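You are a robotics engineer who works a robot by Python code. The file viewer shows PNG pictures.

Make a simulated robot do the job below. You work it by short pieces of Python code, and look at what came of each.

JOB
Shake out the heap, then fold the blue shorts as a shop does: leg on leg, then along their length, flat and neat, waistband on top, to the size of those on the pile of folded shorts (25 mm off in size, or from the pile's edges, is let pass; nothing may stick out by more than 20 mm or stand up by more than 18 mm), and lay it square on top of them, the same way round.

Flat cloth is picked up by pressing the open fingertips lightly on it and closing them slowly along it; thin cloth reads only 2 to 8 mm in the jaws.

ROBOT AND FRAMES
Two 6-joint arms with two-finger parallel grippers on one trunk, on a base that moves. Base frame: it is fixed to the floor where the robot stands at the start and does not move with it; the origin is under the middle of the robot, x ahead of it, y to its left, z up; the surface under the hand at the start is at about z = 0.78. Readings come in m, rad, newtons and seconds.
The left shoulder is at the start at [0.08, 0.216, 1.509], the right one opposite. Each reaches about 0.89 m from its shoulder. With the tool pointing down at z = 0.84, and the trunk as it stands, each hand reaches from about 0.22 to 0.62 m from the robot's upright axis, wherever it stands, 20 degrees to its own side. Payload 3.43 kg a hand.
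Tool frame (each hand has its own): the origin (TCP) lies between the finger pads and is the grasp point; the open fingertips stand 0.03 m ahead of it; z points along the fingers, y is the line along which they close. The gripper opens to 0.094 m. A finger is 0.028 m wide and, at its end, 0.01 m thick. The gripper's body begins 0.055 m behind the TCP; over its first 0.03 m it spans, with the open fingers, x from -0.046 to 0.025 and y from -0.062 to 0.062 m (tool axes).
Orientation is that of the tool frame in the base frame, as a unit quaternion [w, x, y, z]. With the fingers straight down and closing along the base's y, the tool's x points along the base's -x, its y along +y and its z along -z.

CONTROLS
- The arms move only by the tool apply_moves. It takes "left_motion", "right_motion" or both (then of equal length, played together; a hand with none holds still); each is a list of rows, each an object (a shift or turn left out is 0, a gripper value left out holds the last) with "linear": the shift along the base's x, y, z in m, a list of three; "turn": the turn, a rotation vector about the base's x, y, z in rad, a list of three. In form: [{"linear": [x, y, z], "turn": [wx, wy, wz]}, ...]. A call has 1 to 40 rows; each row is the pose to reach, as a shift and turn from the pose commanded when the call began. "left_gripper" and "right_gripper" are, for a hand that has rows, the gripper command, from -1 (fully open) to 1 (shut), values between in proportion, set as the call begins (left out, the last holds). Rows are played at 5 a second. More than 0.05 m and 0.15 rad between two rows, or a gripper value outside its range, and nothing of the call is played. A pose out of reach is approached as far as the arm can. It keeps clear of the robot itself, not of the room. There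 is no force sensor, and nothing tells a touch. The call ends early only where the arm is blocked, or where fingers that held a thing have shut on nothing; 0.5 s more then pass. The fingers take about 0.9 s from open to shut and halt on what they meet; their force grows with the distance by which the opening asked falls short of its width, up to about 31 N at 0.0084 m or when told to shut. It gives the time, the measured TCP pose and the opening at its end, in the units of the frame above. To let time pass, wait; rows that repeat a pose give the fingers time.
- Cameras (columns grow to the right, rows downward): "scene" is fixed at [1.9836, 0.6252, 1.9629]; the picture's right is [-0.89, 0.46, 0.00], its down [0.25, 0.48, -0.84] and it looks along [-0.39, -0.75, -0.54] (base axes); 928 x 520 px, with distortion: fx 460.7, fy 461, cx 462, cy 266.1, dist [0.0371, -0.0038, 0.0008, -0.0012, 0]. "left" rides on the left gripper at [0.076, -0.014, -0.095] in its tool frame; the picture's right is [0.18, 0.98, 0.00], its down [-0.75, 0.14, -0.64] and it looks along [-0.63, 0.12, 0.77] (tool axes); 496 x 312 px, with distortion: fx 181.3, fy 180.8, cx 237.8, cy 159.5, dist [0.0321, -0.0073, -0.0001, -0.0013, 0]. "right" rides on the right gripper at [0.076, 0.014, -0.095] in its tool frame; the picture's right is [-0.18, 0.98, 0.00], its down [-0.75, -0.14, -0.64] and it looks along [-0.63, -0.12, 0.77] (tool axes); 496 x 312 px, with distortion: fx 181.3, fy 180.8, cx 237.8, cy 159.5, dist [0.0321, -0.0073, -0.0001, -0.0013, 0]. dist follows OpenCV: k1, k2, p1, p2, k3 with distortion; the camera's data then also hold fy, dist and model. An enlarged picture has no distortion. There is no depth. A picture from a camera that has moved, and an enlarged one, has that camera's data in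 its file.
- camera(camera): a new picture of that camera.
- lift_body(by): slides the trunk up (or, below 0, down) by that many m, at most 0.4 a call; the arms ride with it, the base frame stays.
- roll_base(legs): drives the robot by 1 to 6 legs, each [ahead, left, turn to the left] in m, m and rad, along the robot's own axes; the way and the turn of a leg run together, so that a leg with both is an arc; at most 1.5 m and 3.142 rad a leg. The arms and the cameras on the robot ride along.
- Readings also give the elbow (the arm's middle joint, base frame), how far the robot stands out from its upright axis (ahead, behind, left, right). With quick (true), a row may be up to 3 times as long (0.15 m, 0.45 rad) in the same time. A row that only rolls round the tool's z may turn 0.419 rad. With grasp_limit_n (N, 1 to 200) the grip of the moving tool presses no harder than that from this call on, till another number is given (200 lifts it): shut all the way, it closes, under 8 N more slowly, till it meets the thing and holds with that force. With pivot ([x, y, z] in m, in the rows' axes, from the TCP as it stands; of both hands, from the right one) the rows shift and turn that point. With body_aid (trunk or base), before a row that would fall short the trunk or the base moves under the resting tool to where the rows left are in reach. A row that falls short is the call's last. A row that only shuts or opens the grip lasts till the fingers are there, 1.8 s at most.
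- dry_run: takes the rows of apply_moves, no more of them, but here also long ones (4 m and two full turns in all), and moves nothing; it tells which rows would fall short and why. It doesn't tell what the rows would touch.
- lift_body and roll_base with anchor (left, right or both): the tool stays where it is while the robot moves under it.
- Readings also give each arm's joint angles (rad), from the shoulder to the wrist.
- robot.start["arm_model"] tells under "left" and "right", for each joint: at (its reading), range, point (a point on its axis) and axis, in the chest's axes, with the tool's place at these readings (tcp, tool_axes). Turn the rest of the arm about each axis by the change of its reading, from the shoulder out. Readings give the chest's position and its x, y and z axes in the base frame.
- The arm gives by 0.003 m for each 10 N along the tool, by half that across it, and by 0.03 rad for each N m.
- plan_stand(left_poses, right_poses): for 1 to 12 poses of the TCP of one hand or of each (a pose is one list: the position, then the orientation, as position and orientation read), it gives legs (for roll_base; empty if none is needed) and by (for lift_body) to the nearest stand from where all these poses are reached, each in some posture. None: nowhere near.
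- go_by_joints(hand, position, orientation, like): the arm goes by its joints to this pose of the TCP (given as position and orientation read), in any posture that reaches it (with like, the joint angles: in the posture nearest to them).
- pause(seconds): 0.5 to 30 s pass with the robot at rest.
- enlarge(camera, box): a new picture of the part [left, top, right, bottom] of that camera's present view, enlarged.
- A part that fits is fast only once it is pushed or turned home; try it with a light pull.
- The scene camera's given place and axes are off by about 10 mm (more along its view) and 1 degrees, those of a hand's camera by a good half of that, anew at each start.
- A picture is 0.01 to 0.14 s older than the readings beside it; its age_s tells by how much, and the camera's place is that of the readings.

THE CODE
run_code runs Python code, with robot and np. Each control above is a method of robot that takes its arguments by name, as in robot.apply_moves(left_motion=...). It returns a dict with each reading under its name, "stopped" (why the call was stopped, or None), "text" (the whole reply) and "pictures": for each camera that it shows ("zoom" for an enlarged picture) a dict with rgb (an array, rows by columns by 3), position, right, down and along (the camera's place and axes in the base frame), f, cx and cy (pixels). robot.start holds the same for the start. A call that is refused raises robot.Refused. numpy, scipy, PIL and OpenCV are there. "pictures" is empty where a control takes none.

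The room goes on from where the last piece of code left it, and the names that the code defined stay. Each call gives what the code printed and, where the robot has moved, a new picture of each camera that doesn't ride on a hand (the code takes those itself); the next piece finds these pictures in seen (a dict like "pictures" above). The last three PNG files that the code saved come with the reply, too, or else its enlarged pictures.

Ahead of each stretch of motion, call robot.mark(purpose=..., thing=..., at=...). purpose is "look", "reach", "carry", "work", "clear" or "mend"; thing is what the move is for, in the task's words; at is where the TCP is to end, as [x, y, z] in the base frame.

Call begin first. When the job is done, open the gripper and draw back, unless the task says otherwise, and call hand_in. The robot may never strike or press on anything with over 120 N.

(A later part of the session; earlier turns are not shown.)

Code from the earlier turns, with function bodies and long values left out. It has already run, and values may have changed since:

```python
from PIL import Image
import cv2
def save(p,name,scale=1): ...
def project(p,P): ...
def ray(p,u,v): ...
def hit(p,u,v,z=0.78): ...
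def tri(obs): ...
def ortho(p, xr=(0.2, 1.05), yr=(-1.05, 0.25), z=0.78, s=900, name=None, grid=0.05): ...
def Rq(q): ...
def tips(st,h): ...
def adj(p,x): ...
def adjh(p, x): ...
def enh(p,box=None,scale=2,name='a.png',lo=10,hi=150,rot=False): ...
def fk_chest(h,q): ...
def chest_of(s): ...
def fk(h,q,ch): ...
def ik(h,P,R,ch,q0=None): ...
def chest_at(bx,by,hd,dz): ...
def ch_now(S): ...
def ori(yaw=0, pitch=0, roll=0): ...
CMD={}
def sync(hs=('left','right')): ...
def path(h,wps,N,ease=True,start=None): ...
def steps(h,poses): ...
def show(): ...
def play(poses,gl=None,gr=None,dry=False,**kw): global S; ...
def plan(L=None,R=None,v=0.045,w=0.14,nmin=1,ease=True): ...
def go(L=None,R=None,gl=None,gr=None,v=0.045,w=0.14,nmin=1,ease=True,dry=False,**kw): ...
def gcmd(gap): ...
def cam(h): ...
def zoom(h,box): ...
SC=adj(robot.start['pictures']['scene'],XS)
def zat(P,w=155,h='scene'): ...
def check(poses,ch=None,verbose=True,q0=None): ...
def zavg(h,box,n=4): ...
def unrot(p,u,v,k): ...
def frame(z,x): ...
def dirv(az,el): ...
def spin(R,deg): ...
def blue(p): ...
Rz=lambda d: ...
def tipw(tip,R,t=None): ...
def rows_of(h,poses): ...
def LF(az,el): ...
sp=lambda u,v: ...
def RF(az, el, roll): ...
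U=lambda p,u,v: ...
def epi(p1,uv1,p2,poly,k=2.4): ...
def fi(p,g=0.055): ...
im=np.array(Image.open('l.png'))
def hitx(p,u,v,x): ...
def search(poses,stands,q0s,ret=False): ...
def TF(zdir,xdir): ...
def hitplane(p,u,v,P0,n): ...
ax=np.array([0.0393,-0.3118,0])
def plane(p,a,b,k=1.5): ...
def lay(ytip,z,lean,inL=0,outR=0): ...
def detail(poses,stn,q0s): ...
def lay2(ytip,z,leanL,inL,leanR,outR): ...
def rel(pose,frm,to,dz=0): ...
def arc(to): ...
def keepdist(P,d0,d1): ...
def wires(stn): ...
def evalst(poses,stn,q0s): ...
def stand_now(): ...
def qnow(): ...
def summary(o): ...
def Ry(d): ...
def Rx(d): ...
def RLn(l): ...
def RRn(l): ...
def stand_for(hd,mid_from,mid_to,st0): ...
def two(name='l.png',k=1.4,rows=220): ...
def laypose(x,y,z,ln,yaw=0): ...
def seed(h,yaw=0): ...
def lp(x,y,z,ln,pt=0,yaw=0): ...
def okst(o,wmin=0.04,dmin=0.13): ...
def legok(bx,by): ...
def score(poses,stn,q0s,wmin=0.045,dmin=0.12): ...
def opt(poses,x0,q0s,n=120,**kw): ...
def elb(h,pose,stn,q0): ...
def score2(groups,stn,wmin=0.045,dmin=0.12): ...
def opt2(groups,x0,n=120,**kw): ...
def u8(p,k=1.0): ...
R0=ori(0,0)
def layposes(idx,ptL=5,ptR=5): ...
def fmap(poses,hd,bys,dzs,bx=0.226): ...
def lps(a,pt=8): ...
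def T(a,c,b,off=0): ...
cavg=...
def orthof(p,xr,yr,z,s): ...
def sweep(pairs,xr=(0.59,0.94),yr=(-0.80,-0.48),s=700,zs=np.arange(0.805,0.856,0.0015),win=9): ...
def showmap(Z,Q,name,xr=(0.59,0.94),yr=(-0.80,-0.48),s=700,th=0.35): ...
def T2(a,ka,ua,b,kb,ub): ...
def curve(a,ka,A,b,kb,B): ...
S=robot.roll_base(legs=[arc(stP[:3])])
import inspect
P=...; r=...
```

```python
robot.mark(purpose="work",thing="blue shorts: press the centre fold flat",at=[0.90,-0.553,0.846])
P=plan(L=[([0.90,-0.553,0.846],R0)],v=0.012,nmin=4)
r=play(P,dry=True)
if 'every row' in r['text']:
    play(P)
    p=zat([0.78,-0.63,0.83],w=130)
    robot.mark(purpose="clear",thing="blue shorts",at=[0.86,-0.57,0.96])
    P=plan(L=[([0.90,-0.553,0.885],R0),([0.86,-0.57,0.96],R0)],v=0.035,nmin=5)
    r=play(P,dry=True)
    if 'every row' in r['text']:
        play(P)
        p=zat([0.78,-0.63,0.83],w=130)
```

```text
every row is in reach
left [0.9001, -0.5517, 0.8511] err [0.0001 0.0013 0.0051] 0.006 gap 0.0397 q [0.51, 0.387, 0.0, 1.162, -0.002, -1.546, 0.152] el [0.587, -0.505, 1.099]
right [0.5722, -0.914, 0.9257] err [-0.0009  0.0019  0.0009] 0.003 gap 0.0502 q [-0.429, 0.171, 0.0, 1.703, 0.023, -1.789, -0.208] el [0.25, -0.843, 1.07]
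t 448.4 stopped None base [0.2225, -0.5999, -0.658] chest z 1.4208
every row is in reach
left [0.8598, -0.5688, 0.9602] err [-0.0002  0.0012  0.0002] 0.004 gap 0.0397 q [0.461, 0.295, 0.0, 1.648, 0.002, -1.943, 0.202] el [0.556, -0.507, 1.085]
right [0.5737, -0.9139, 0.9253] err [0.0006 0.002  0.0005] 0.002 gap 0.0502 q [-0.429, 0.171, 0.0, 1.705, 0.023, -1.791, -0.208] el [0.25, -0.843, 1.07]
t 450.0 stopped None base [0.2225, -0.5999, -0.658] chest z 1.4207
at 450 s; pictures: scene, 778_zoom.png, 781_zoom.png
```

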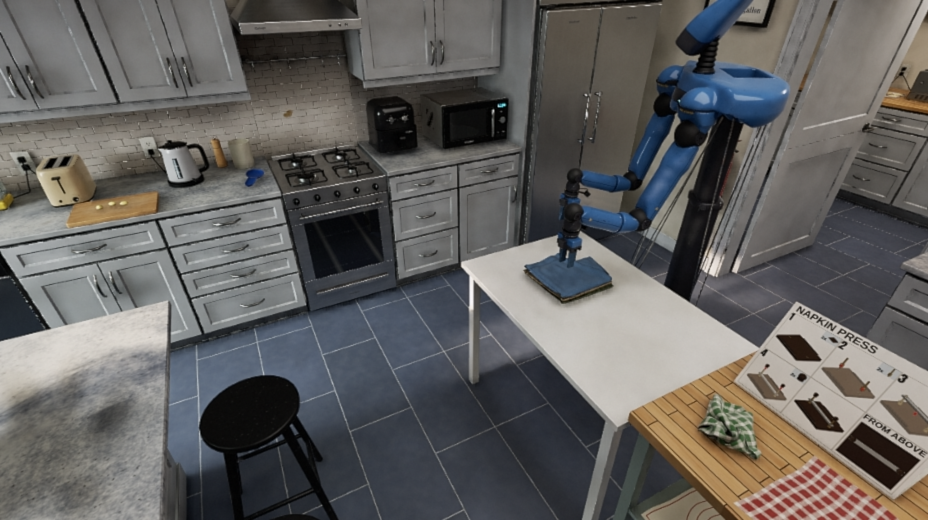

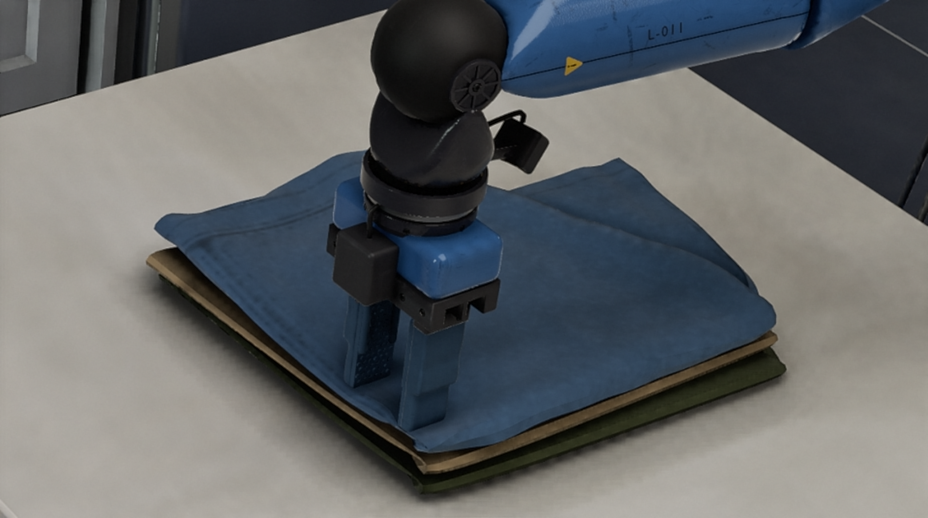

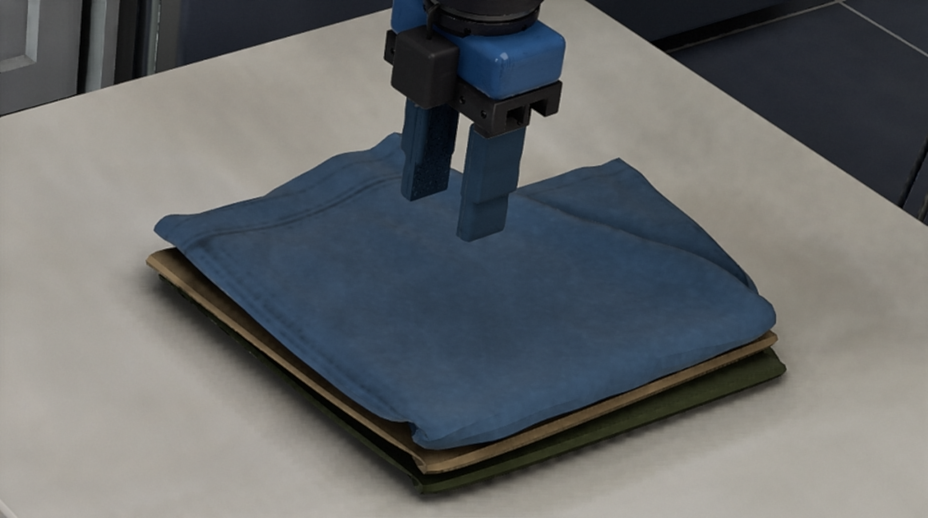

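```python
cL5=cavg('left');cR5=cavg('right')
enh(cL5,scale=2.4,name='a.png',lo=0,hi=220)
enh(cR5,scale=2.4,name='b.png',lo=0,hi=180)
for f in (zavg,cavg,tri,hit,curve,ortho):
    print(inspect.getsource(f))
```

```text
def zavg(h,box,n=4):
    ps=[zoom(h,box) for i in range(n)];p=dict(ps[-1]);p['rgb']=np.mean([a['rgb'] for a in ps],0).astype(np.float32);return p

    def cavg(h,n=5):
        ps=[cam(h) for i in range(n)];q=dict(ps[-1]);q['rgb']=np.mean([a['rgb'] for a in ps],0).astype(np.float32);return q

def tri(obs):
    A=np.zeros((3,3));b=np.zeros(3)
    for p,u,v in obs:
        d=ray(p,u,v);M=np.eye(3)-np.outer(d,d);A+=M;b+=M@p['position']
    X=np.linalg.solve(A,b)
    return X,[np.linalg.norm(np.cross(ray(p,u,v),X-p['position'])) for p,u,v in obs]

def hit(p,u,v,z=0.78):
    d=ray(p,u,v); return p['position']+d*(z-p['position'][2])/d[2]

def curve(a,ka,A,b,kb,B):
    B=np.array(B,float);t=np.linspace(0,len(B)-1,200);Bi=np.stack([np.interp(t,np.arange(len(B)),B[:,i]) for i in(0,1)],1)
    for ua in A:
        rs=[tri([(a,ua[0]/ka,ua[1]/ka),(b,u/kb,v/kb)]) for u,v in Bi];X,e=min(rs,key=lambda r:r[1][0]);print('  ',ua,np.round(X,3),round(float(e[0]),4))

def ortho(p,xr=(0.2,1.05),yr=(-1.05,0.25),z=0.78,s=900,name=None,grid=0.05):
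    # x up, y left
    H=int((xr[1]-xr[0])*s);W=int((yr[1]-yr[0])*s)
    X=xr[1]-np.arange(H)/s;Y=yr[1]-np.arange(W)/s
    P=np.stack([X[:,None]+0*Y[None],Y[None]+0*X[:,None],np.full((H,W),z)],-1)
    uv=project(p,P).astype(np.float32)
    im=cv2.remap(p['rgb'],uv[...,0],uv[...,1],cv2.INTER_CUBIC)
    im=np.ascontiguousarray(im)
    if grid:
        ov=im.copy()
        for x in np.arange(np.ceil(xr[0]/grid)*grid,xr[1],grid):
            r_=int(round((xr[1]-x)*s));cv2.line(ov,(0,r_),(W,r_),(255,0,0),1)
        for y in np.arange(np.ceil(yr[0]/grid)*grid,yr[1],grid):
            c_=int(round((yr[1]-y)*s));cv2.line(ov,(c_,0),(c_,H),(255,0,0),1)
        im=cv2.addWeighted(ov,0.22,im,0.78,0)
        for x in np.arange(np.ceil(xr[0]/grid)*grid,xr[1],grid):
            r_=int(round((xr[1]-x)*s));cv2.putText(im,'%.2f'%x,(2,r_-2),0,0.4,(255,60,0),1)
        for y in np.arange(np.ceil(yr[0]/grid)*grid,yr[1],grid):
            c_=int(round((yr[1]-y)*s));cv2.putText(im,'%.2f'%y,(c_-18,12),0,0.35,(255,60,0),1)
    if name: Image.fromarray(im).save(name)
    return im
at 450 s; pictures: a.png, b.png
```

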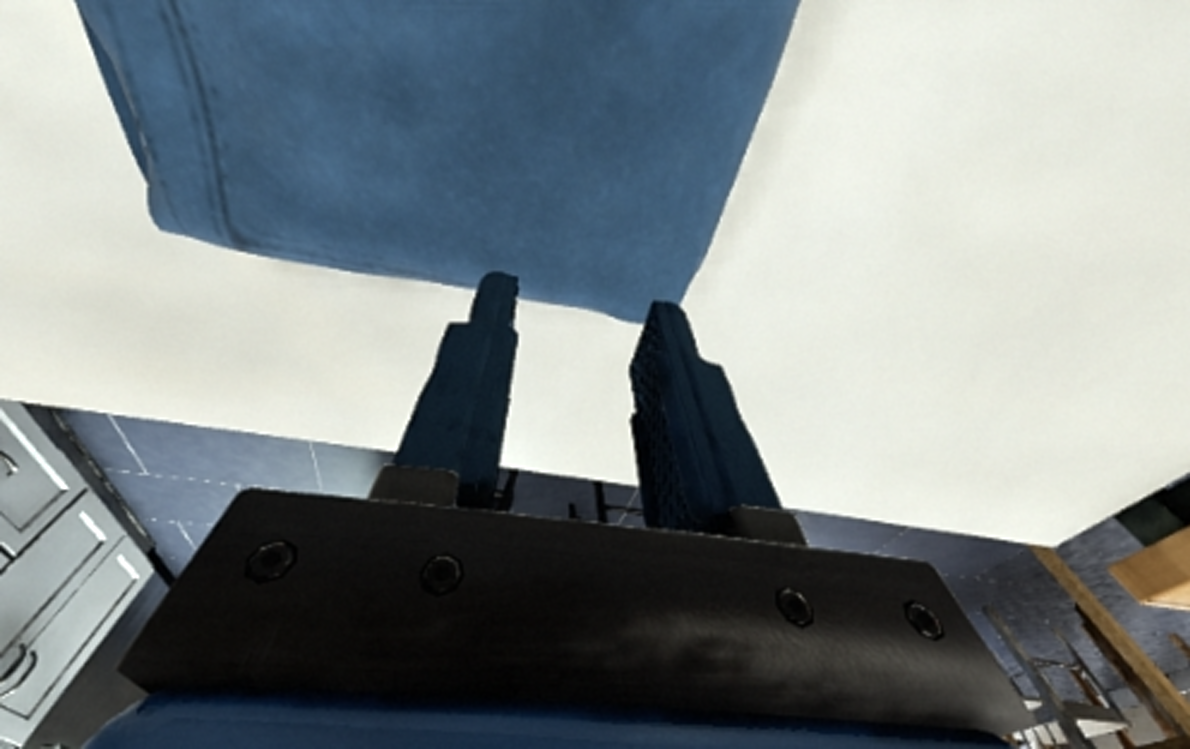

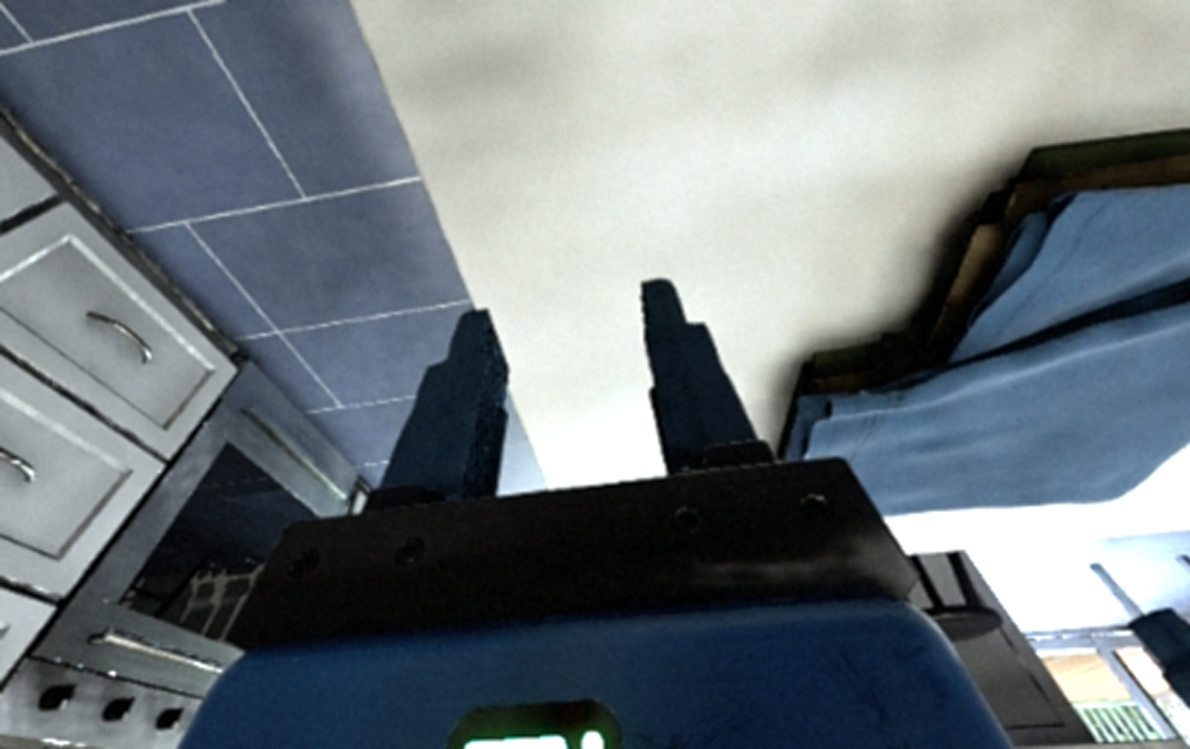

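```python
robot.mark(purpose="clear",thing="blue shorts",at=[0.76,-0.60,0.98])
P=plan(L=[([0.76,-0.60,0.98],R0)],v=0.035,nmin=4)
r=play(P,dry=True)
if 'every row' in r['text']:
    play(P,gl=-1)
    cL6=cavg('left',8)
    enh(cL6,scale=2.4,name='a.png',lo=0,hi=220)
```

```text
left hand would fall short: row 3, 4 (row 3: joint 5 at its end (1 is at the shoulder); short by 0.032 m and 0.0 rad; the last pose is in reach with the trunk moved by 0.05 m; with body_aid the robot looks for a place from which the rows are in reach)
at 450 s; pictures: scene
```

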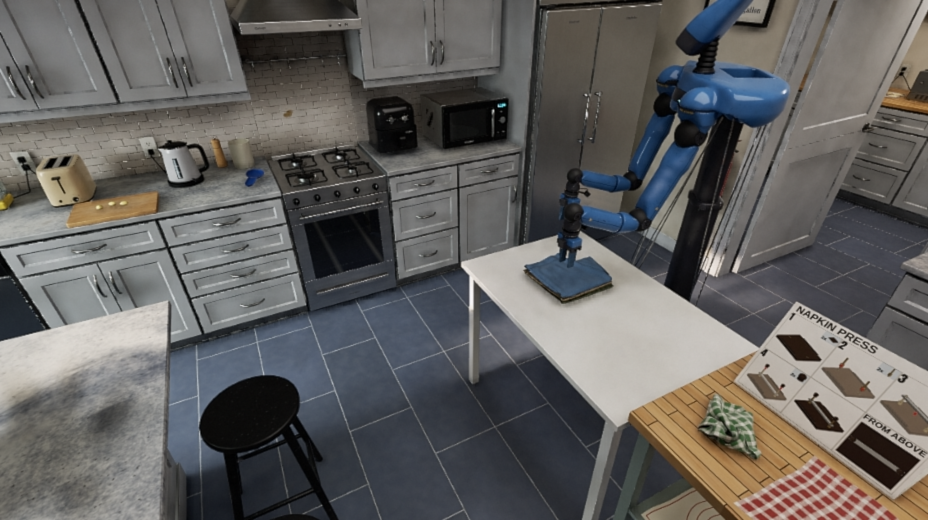

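```python
for tgt in ([0.76,-0.60,0.95],[0.76,-0.60,0.94],[0.77,-0.62,0.945]):
    P=plan(L=[(tgt,R0)],v=0.035,nmin=4)
    r=play(P,dry=True)
    if 'every row' in r['text']:
        robot.mark(purpose="clear",thing="blue shorts",at=tgt)
        play(P,gl=-1)
        cL6=cavg('left',8)
        enh(cL6,scale=2.4,name='a.png',lo=0,hi=220)
        break
```

```text
every row is in reach
left [0.7597, -0.5989, 0.9508] err [-0.0003  0.0011  0.0008] 0.004 gap 0.0936 q [0.323, 0.052, 0.0, 1.937, 0.0, -1.986, 0.34] el [0.471, -0.498, 1.061]
right [0.5734, -0.914, 0.9254] err [0.0003 0.0019 0.0006] 0.002 gap 0.0502 q [-0.429, 0.171, 0.0, 1.703, 0.023, -1.791, -0.208] el [0.25, -0.843, 1.07]
t 451.7 stopped None base [0.2225, -0.5999, -0.658] chest z 1.4207
at 452 s; pictures: scene, a.png
```

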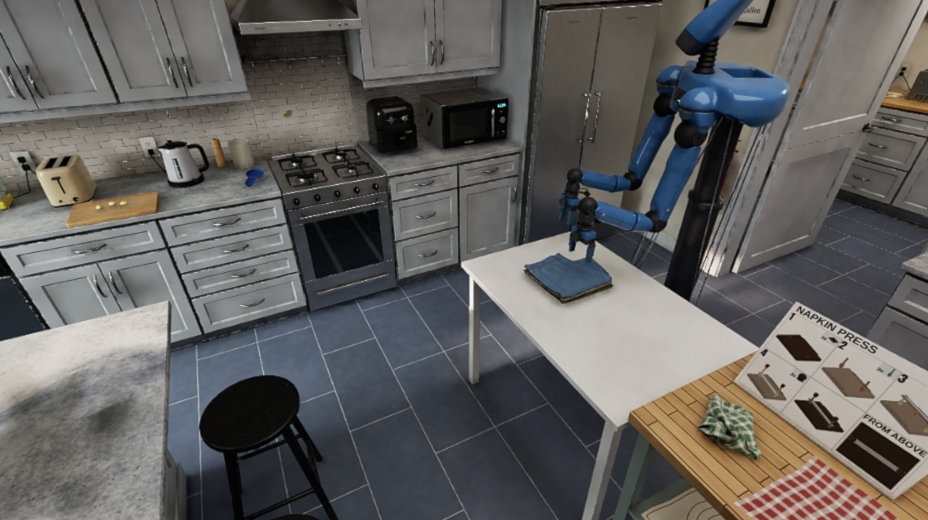

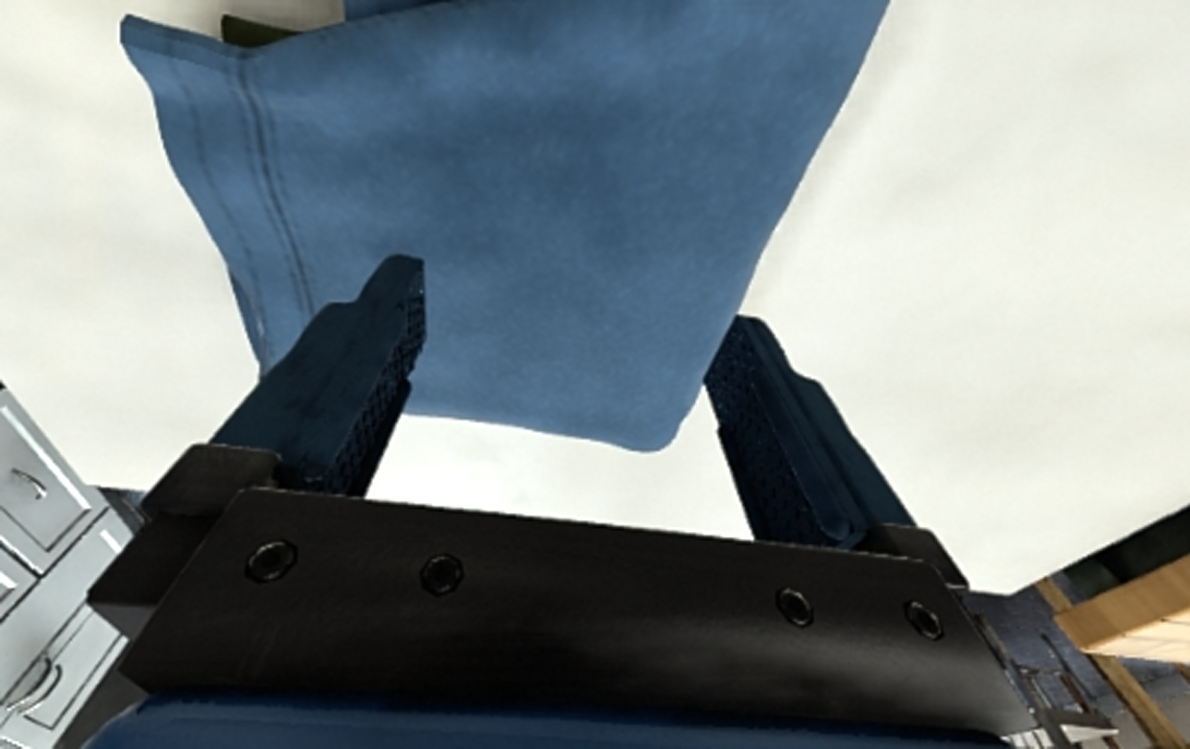

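```python
from scipy.ndimage import gaussian_filter as gf
def gray(c): return c['rgb'].astype(np.float32).mean(2)
def bluemask(c):
    im=c['rgb'].astype(np.float32);b=im[...,2];r=im[...,0]
    m=((b>1.35*r)&(b>65)&(r>25)).astype(np.uint8)
    return cv2.erode(m,np.ones((3,3),np.uint8)).astype(np.float32)
def sweep(cs,xr=(0.6,0.94),yr=(-0.80,-0.48),s=700,zs=np.arange(0.80,0.865,0.001),win=9):
    H=int((xr[1]-xr[0])*s);W=int((yr[1]-yr[0])*s)
    X=xr[1]-np.arange(H)/s;Y=yr[1]-np.arange(W)/s
    G=[np.log(gray(c)+5) for c in cs];M=[bluemask(c) for c in cs]
    out=[]
    for z in zs:
        P=np.stack([X[:,None]+0*Y[None],Y[None]+0*X[:,None],np.full((H,W),z)],-1)
        I=[];Ms=[]
        for c,g,m in zip(cs,G,M):
            uv=project(c,P).astype(np.float32)
            I.append(cv2.remap(g,uv[...,0],uv[...,1],cv2.INTER_CUBIC));Ms.append(cv2.remap(m,uv[...,0],uv[...,1],cv2.INTER_NEAREST))
        m=Ms[0]*Ms[1]
        F=[]
        for a in I:
            lo=gf(a*m,5)/(gf(m,5)+1e-6);hi=gf(a*m,0.9)/(gf(m,0.9)+1e-6)
            F.append((hi-lo)*m)
        n=gf(F[0]*F[1],win)/np.sqrt(gf(F[0]**2,win)*gf(F[1]**2,win)+1e-14)
        n[gf(m,3)<0.7]=-1
        out.append(n)
    out=np.array(out);k=out.argmax(0);return X,Y,zs[k],out.max(0)
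def table(X,Y,Z,Q,th=0.45,st=0.02):
    ys=np.arange(-0.50,-0.79,-st)
    print('      '+' '.join('%5.2f'%y for y in ys))
    for x in np.arange(0.92,0.6,-st):
        i=np.argmin(abs(X-x));print('%.2f  '%x+' '.join(('%5d'%round((Z[i,np.argmin(abs(Y-y))]-0.8)*1000) if Q[i,np.argmin(abs(Y-y))]>th else '    .') for y in ys))
X,Y,Z,Q=sweep([cL5,cL6]);table(X,Y,Z,Q)
print(np.percentile(Q[Q>-1],[10,50,90]))
```

```text
-0.50 -0.52 -0.54 -0.56 -0.58 -0.60 -0.62 -0.64 -0.66 -0.68 -0.70 -0.72 -0.74 -0.76 -0.78
0.92      .     .     .     .     .     .     .     .     .     .     .     .     .     .     .
0.90     13    35    36    34    34     .    31    31    31    29     .     .     .     .     .
0.88     17    36    35    35    35    35    36    36    36     .     .     .     .     .     .
0.86     27    36    35    34    34    35    35    36    35     .     .     .     .    37    12
0.84     26    36    35    34    34    34    34    35    34     .     .     .    27    24    11
0.82     26    36    34    34     .     .    34    35    35     .     .    33    27    24     .
0.80     26     .     .    33     .     .     .     .     .     .     .     .     .     .     .
0.78      .     .     .     .     .     .     .     .     .     .     .     .     .     .     .
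0.76      .     .     .     .     .     .     .     .     .     .     .     .     .     .     .
0.74      .     .     .     .     .     .     .     .     .     .     .     .     .     .     .
0.72      .     .     .     .     .     .     .     .     .     .     .     .     .     .     .
0.70      .     .     .     .     .     .     .     .     .     .     .     .     .     .     .
0.68      .     .     .     .     .     .     .     .     .     .     .     .     .     .     .
0.66      .     .     .     .     .     .     .     .     .     .     .     .     .     .     .
0.64      .     .     .     .     .     .     .     .     .     .     .     .     .     .     .
0.62      .     .     .     .     .     .     .     .     .     .     .     .     .     .     .
0.60      .     .     .     .     .     .     .     .     .     .     .     .     .     .     .
[0.22022347 0.63016337 0.84670284]
at 452 s; pictures: none, as the robot has not moved
```

```python
for tgt,Rr in (([0.68,-0.56,0.94],R0),([0.68,-0.56,0.93],R0),([0.68,-0.56,0.94],ori(0,6)),([0.68,-0.56,0.925],R0)):
    P=plan(L=[(tgt,Rr)],v=0.035,nmin=4)
    r=play(P,dry=True)
    if 'every row' in r['text']:
        robot.mark(purpose="clear",thing="blue shorts",at=tgt)
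        play(P)
        cL7=cavg('left',8)
        enh(cL7,scale=2.4,name='a.png',lo=0,hi=220)
        X,Y,Z,Q=sweep([cL6,cL7]);table(X,Y,Z,Q)
        break
```

```text
every row is in reach
left [0.6796, -0.5586, 0.9412] err [-0.0004  0.0014  0.0012] 0.006 gap 0.0936 q [0.367, -0.197, 0.0, 2.164, 0.0, -1.962, 0.297] el [0.385, -0.469, 1.058]
right [0.5732, -0.9139, 0.9255] err [0.0001 0.002  0.0007] 0.002 gap 0.0502 q [-0.429, 0.171, 0.0, 1.703, 0.023, -1.791, -0.208] el [0.25, -0.843, 1.07]
t 453.0 stopped None base [0.2225, -0.5999, -0.658] chest z 1.4207
      -0.50 -0.52 -0.54 -0.56 -0.58 -0.60 -0.62 -0.64 -0.66 -0.68 -0.70 -0.72 -0.74 -0.76 -0.78
0.92     13    20     .     .     .     .     .     .    11     .     .     .     .     .     .
0.90      .    34    33    32    31    29    28    27    27     .     .     .     .     .     .
0.88      .    36    36    35    33    34    34    34    34     .     .     .     .     .     .
0.86     21    36    35    33    33    33    34    34     .     .     .     .     .     .     .
0.84     20    37    35    33    33    33    33    34     .     .     .     .     .    27     .
0.82     19    37    35    33    33    33    33    33     .     .     .     .     .    28     .
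0.80     18    37    35    33    33    34    33     .     .     .     .     .    31    31     .
0.78     14    37    36    34    34    34    35     .     .     .     .    33    34    34     .
0.76     12    37    36    35    34    34    36     .     .     .    32    35    37    38     .
0.74     14    37    36    35    34    35    35     .     .    35    34    36    39    40     .
0.72     15    37    36    35    36    39    40     .    46    12    37    37    45    43     .
0.70     20    35    36    35    36    41    20    20    51     .     .     .     .     .     .
0.68      .     .     .    42    11     .     .     .     .     .     .     .     .     .     .
0.66      .     .     .     .     .     .     .     .     .     .     .     .     .     .     .
0.64      .     .     .     .     .     .     .     .     .     .     .     .     .     .     .
0.62      .     .     .     .     .     .     .     .     .     .     .     .     .     .     .
0.60      .     .     .     .     .     .     .     .     .     .     .     .     .     .     .
at 453 s; pictures: scene, a.png
```

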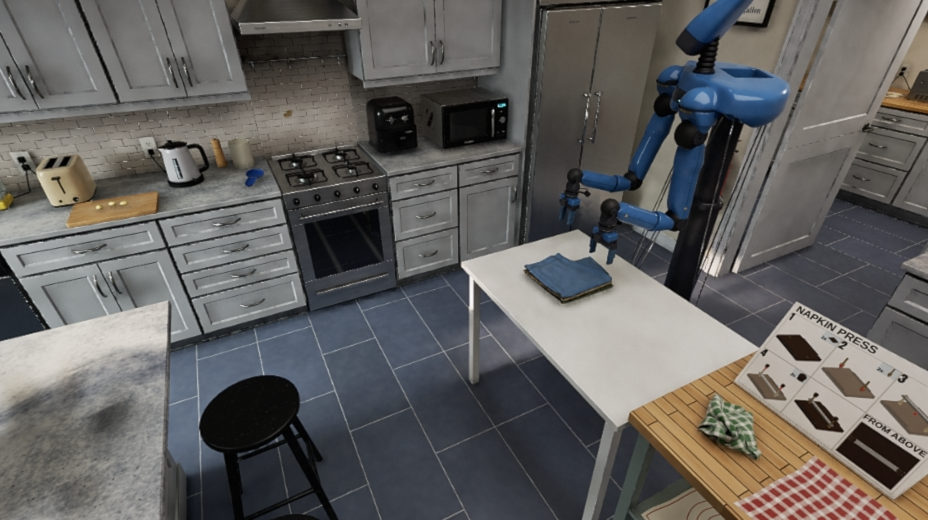

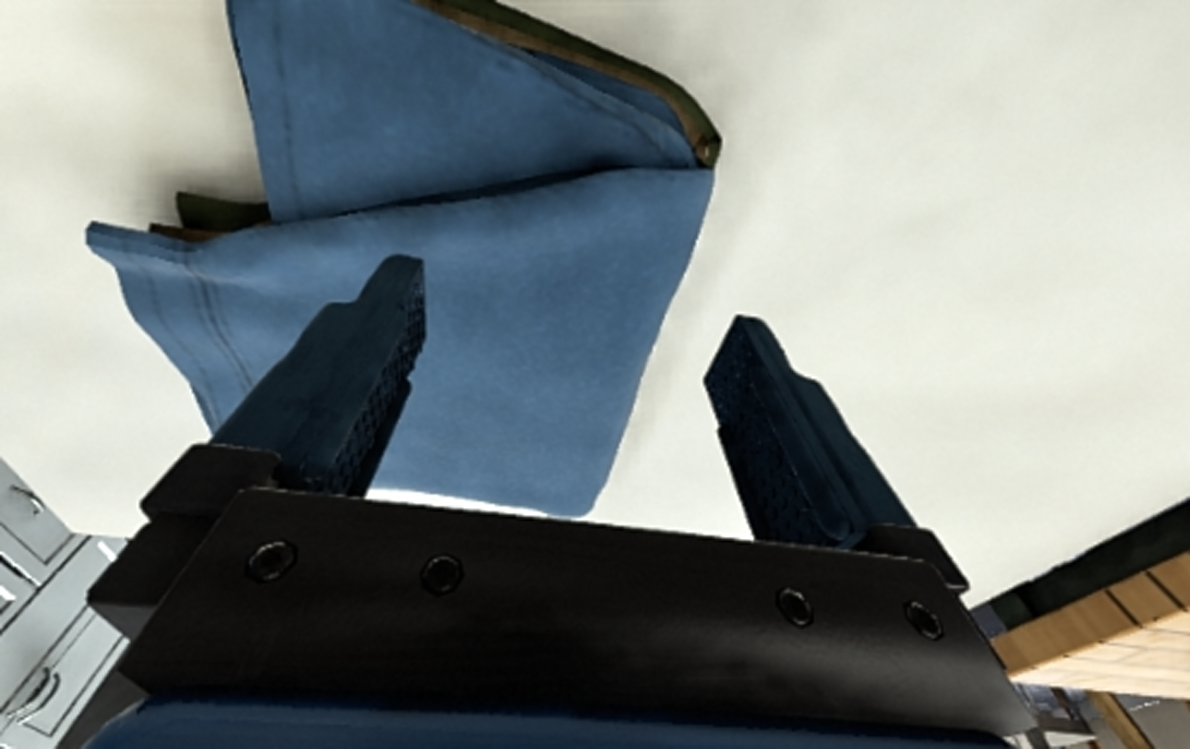

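```python
k=2.4
print(T2(cL6,k,(123,16),cL7,k,(92,222)))
print(T2(cL6,k,(121,42),cL7,k,(86,243)))
print(T2(cL6,k,(240,56),cL7,k,(190,252)))
print(T2(cL6,k,(150,88),cL7,k,(118,272)))
print('olive corner',T2(cL6,k,(223,15),cL7,k,(178,192)))
B=[(215,240),(240,230),(270,224),(320,219),(370,209),(420,201),(470,197),(520,189),(570,178),(620,169)]
curve(cL6,k,[(280,42),(310,32),(345,23),(380,15),(410,9),(440,3)],cL7,k,B)
X,Y,Z,Q=sweep([cL6,cL7],xr=(0.68,0.82),s=1000,win=6)
import matplotlib
matplotlib.use('Agg')
import matplotlib.pyplot as plt
fig,ax=plt.subplots(2,1,figsize=(11,10))
im=ax[0].imshow(np.where(Q>0.55,Z,np.nan),extent=[Y[0],Y[-1],X[-1],X[0]],vmin=0.82,vmax=0.85,cmap='turbo');plt.colorbar(im,ax=ax[0])
ax[1].imshow(ortho(u8(cL7),(0.68,0.82),(-0.80,-0.48),0.837,2000,None,0),extent=[Y[0],Y[-1],X[-1],X[0]])
plt.savefig('h.png',dpi=90)
```

```text
(array([ 0.717, -0.771,  0.836]), 0.0005)
(array([ 0.724, -0.77 ,  0.844]), 0.0001)
(array([ 0.721, -0.73 ,  0.841]), 0.0009)
(array([ 0.738, -0.766,  0.842]), 0.001)
olive corner (array([ 0.715, -0.761,  0.794]), 0.0001)
   (280, 42) [ 0.713 -0.717  0.839] 0.0
   (310, 32) [ 0.709 -0.708  0.834] 0.0
   (345, 23) [ 0.703 -0.695  0.834] 0.0001
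   (380, 15) [ 0.698 -0.681  0.837] 0.0001
   (410, 9) [ 0.694 -0.67   0.838] 0.0001
   (440, 3) [ 0.691 -0.66   0.837] 0.0001
Traceback (most recent call last):
  File "code187", line 10, in <module>
    import matplotlib
ModuleNotFoundError: No module named 'matplotlib'
at 453 s; pictures: none, as the robot has not moved
```

```python
def zz(h,P,w,n=4):
    c=SC if h=='scene' else cam(h)
    H,W=c['rgb'].shape[:2];u,v=project(c,P);hh=w*H/W
    x0=np.clip(u-w/2,0,W-w);y0=np.clip(v-hh/2,0,H-hh)
    return zavg(h,[x0,y0,x0+w,y0+hh],n)
zR=zz('right',[0.72,-0.72,0.83],130)
zL=zz('left',[0.72,-0.73,0.83],150)
zS=zz('scene',[0.78,-0.63,0.83],110)
print(zR['rgb'].shape,zL['rgb'].shape)
enh(zR,scale=2.2,name='a.png',lo=0,hi=130)
enh(zL,scale=2.2,name='b.png',lo=0,hi=190)
enh(zS,scale=1.3,name='c.png',lo=0,hi=170)
```

```text
(312, 496, 3) (312, 496, 3)
at 453 s; pictures: a.png, b.png, c.png
```

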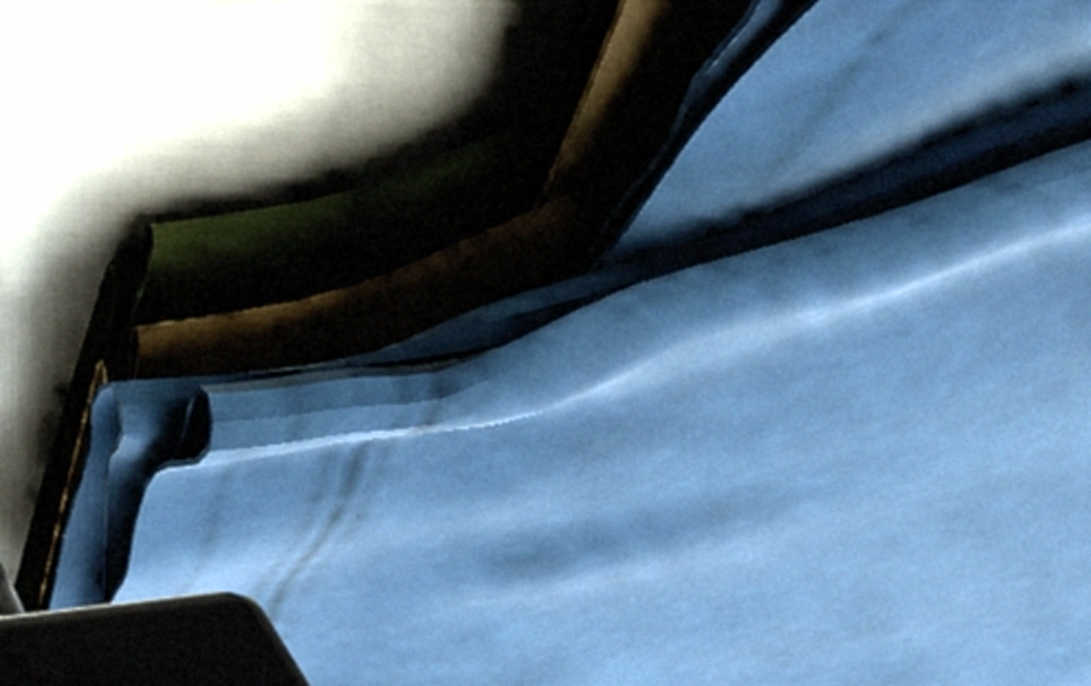

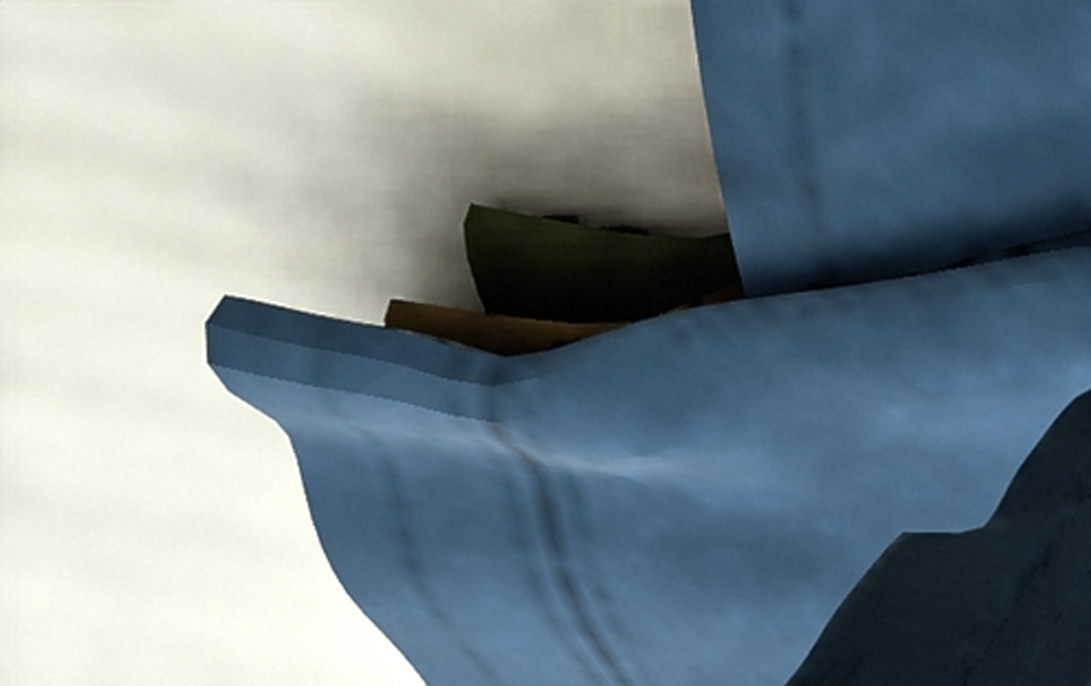

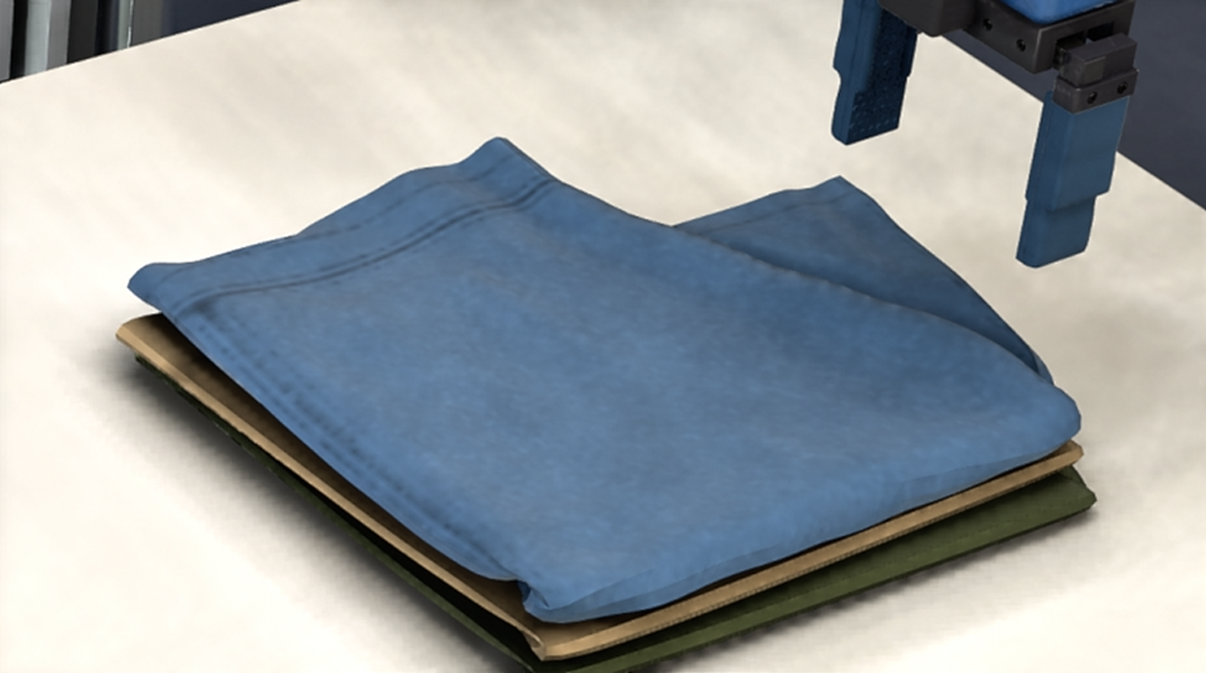

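```python
k=2.2
print(T2(zR,k,(207,391),zL,k,(225,296)))
print(T2(zR,k,(211,423),zL,k,(206,323)))
print(T2(zR,k,(206,452),zL,k,(208,362)))
print(T2(zR,k,(196,464),zL,k,(228,390)))
print(T2(zR,k,(160,470),zL,k,(288,430)))
print(T2(zR,k,(432,427),zL,k,(490,420)))
print('tan',T2(zR,k,(135,327),zL,k,(392,299)))
print('olive',T2(zR,k,(150,224),zL,k,(471,204)))
X,Y,Z,Q=sweep([cL6,cL7],xr=(0.68,0.82),s=1000,win=6)
im=cv2.applyColorMap(np.clip((Z-0.82)/0.03*255,0,255).astype(np.uint8),cv2.COLORMAP_TURBO)[...,::-1].copy();im[Q<0.55]=0
o=ortho(u8(cL7),(0.68,0.82),(-0.80,-0.48),0.837,3000,None,0.02)
im=cv2.resize(im,(o.shape[1],o.shape[0]),interpolation=cv2.INTER_NEAREST)
bar=cv2.applyColorMap(np.tile(np.linspace(0,255,o.shape[1]).astype(np.uint8),(20,1)),cv2.COLORMAP_TURBO)[...,::-1]
Image.fromarray(np.vstack([im,bar,o])).save('h.png')
```

```text
(array([ 0.72 , -0.776,  0.829]), 0.0005)
(array([ 0.723, -0.777,  0.834]), 0.0002)
(array([ 0.729, -0.778,  0.836]), 0.0003)
(array([ 0.734, -0.778,  0.835]), 0.0005)
(array([ 0.745, -0.779,  0.827]), 0.0006)
(array([ 0.732, -0.739,  0.835]), 0.0001)
tan (array([ 0.732, -0.776,  0.801]), 0.0001)
olive (array([ 0.719, -0.769,  0.785]), 0.0008)
at 453 s; pictures: h.png
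```

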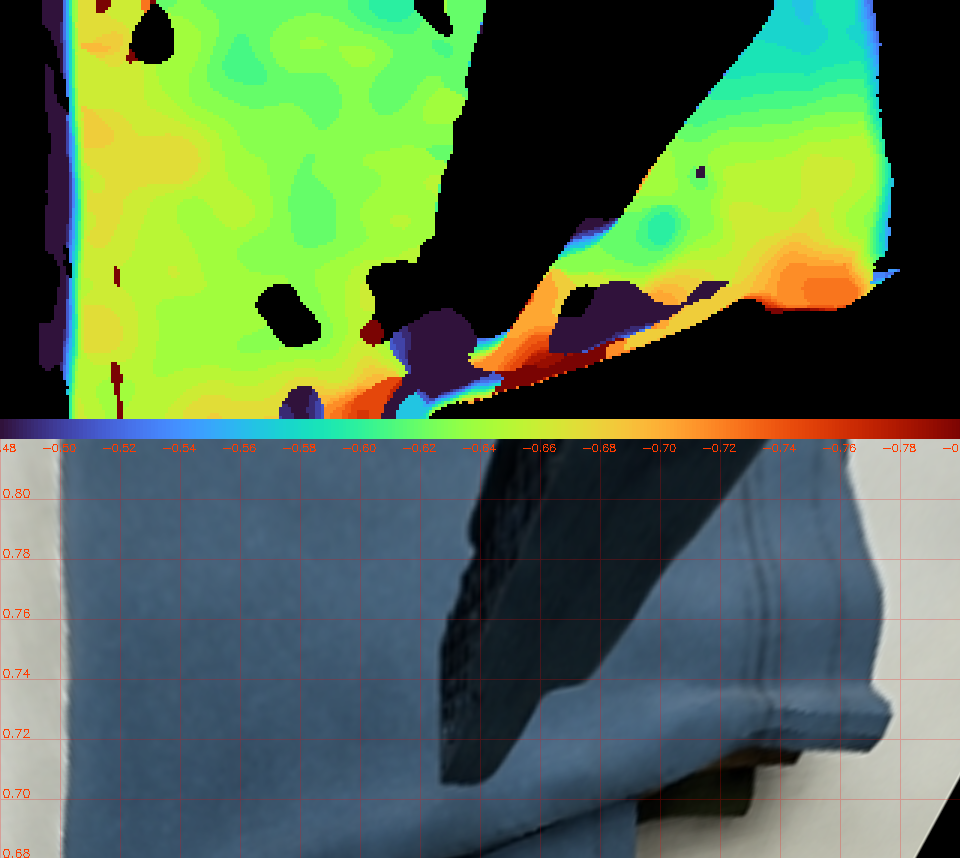

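```python
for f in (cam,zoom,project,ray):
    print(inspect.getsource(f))
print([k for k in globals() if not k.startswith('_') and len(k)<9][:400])
```

```text
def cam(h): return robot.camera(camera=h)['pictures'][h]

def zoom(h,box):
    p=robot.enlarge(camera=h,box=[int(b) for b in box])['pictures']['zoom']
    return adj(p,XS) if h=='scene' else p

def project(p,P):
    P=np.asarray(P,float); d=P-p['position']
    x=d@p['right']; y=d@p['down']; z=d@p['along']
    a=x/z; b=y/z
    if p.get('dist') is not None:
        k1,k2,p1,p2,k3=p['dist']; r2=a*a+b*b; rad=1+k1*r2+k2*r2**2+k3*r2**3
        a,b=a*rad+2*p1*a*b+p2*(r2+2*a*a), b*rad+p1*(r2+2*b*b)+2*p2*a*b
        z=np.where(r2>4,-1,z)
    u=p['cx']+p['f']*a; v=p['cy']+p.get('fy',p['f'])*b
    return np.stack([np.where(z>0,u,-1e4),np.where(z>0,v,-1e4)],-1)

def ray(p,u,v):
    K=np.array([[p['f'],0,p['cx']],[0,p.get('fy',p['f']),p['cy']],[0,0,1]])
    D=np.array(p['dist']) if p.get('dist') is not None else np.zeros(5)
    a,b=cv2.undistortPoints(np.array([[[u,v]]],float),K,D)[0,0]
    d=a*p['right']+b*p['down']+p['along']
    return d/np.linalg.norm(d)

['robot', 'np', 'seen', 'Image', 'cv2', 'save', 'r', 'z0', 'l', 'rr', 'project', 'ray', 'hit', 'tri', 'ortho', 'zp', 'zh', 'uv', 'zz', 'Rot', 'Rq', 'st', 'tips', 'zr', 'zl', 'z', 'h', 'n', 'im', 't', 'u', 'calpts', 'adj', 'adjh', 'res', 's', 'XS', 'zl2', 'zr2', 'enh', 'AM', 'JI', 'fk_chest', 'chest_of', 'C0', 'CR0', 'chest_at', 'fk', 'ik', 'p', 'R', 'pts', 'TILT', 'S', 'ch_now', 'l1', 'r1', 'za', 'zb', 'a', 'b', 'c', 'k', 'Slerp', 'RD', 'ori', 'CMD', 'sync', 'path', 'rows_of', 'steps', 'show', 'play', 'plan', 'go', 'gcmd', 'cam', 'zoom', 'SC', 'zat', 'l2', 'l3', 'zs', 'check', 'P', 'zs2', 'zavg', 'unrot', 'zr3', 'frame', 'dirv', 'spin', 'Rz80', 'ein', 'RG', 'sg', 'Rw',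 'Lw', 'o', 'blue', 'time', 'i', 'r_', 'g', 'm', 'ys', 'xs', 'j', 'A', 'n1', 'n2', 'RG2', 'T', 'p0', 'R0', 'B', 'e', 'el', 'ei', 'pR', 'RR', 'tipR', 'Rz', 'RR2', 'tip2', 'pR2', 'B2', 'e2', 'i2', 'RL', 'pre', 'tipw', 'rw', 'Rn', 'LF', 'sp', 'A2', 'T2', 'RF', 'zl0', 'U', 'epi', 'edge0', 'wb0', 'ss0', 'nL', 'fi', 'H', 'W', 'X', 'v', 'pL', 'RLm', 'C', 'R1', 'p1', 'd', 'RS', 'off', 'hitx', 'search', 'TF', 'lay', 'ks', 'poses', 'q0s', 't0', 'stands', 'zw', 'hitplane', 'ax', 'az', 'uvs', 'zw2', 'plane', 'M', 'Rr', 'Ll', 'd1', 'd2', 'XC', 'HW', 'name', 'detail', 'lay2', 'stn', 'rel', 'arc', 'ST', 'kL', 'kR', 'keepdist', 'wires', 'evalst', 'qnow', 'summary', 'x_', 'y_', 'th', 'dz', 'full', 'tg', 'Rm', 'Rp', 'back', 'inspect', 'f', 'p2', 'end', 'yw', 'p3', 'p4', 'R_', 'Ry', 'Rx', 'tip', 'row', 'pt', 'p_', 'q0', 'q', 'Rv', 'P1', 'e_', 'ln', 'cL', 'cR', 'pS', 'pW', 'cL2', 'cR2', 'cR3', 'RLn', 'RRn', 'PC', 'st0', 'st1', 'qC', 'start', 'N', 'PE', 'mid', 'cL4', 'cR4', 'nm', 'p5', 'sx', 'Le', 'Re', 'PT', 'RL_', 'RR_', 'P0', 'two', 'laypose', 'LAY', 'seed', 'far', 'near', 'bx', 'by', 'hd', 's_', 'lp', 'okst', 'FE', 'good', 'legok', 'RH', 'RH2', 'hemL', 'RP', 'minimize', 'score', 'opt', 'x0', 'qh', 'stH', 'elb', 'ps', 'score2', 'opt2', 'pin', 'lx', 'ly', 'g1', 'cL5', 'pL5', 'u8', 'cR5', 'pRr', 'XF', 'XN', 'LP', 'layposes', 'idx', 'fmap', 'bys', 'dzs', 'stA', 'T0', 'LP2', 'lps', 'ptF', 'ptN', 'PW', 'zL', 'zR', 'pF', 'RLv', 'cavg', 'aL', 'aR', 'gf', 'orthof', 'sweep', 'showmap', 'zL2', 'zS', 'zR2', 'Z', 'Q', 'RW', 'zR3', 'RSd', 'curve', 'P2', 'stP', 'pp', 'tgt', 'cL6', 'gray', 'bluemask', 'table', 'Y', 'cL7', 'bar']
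at 453 s; pictures: none, as the robot has not moved
```

```python
def tabmask(c):
    im=c['rgb'].astype(np.float32);m=((im.min(2)>150)).astype(np.uint8)
    return cv2.erode(m,np.ones((7,7),np.uint8)).astype(np.float32)
def planez(c1,c2,xr,yr,s=400,zs=np.arange(0.75,0.82,0.002),sig=(1.5,10)):
    H=int((xr[1]-xr[0])*s);W=int((yr[1]-yr[0])*s)
    X=xr[1]-np.arange(H)/s;Y=yr[1]-np.arange(W)/s;out=[]
    for z in zs:
        P=np.stack([X[:,None]+0*Y[None],Y[None]+0*X[:,None],np.full((H,W),z)],-1);I=[];m=1
        for c in(c1,c2):
            uv=project(c,P).astype(np.float32);I.append(cv2.remap(np.log(gray(c)+5),uv[...,0],uv[...,1],cv2.INTER_LINEAR));m=m*cv2.remap(tabmask(c),uv[...,0],uv[...,1],cv2.INTER_NEAREST)
        F=[(gf(a*m,sig[0])/(gf(m,sig[0])+1e-6)-gf(a*m,sig[1])/(gf(m,sig[1])+1e-6))*m for a in I]
        out.append((F[0]*F[1]).sum()/np.sqrt((F[0]**2).sum()*(F[1]**2).sum()+1e-12))
    out=np.array(out);return round(float(zs[out.argmax()]),3),round(float(out.max()),2),int(m.sum())
print('left of waist',planez(cL6,cL7,(0.70,0.95),(-0.97,-0.80)))
print('right of fold',planez(cL6,cL7,(0.70,0.95),(-0.46,-0.25)))
print('56 waist',planez(cL5,cL6,(0.80,1.0),(-0.97,-0.80)))
print('56 fold',planez(cL5,cL6,(0.80,1.0),(-0.46,-0.25)))
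# own fingertips: where the given camera data put them
o=cv2.resize(u8(cL7),None,fx=2.4,fy=2.4,interpolation=cv2.INTER_CUBIC)
p_,R_=np.array(S['left']['position']) if 'left' in S else CMD['left'][0],CMD['left'][1]
print([k for k in S.keys()])
```

```text
left of waist (0.762, 0.45, 2870)
right of fold (0.768, 0.91, 2290)
56 waist (0.818, 0.08, 1186)
56 fold (0.794, 0.71, 2534)
Traceback (most recent call last):
  File "code191", line 19, in <module>
    o=cv2.resize(u8(cL7),None,fx=2.4,fy=2.4,interpolation=cv2.INTER_CUBIC)
cv2.error: OpenCV(4.12.0) :-1: error: (-5:Bad argument) in function 'resize'
> Overload resolution failed:
>  - src is not a numpy array, neither a scalar
>  - Expected Ptr<cv::UMat> for argument 'src'
at 453 s; pictures: none, as the robot has not moved
```

```python
k=2.4
for u in [(215,240),(240,230),(270,224),(320,219),(370,209),(420,201),(470,197),(520,189),(570,178),(620,169),(670,169),(712,171)]:
    print(u,np.round(hit(cL7,u[0]/k,u[1]/k,0.836),3))
zR4=zz('right',[0.69,-0.64,0.83],170)
zL4=zz('left',[0.68,-0.60,0.83],230)
enh(zR4,scale=2.2,name='a.png',lo=0,hi=130)
enh(zL4,scale=2.2,name='b.png',lo=20,hi=170)
```

```text
(215, 240) [ 0.715 -0.72   0.836]
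(240, 230) [ 0.708 -0.708  0.836]
(270, 224) [ 0.702 -0.694  0.836]
(320, 219) [ 0.696 -0.671  0.836]
(370, 209) [ 0.686 -0.649  0.836]
(420, 201) [ 0.678 -0.627  0.836]
(470, 197) [ 0.672 -0.605  0.836]
(520, 189) [ 0.665 -0.584  0.836]
(570, 178) [ 0.656 -0.564  0.836]
(620, 169) [ 0.649 -0.544  0.836]
(670, 169) [ 0.645 -0.523  0.836]
(712, 171) [ 0.642 -0.505  0.836]
at 453 s; pictures: a.png, b.png
```

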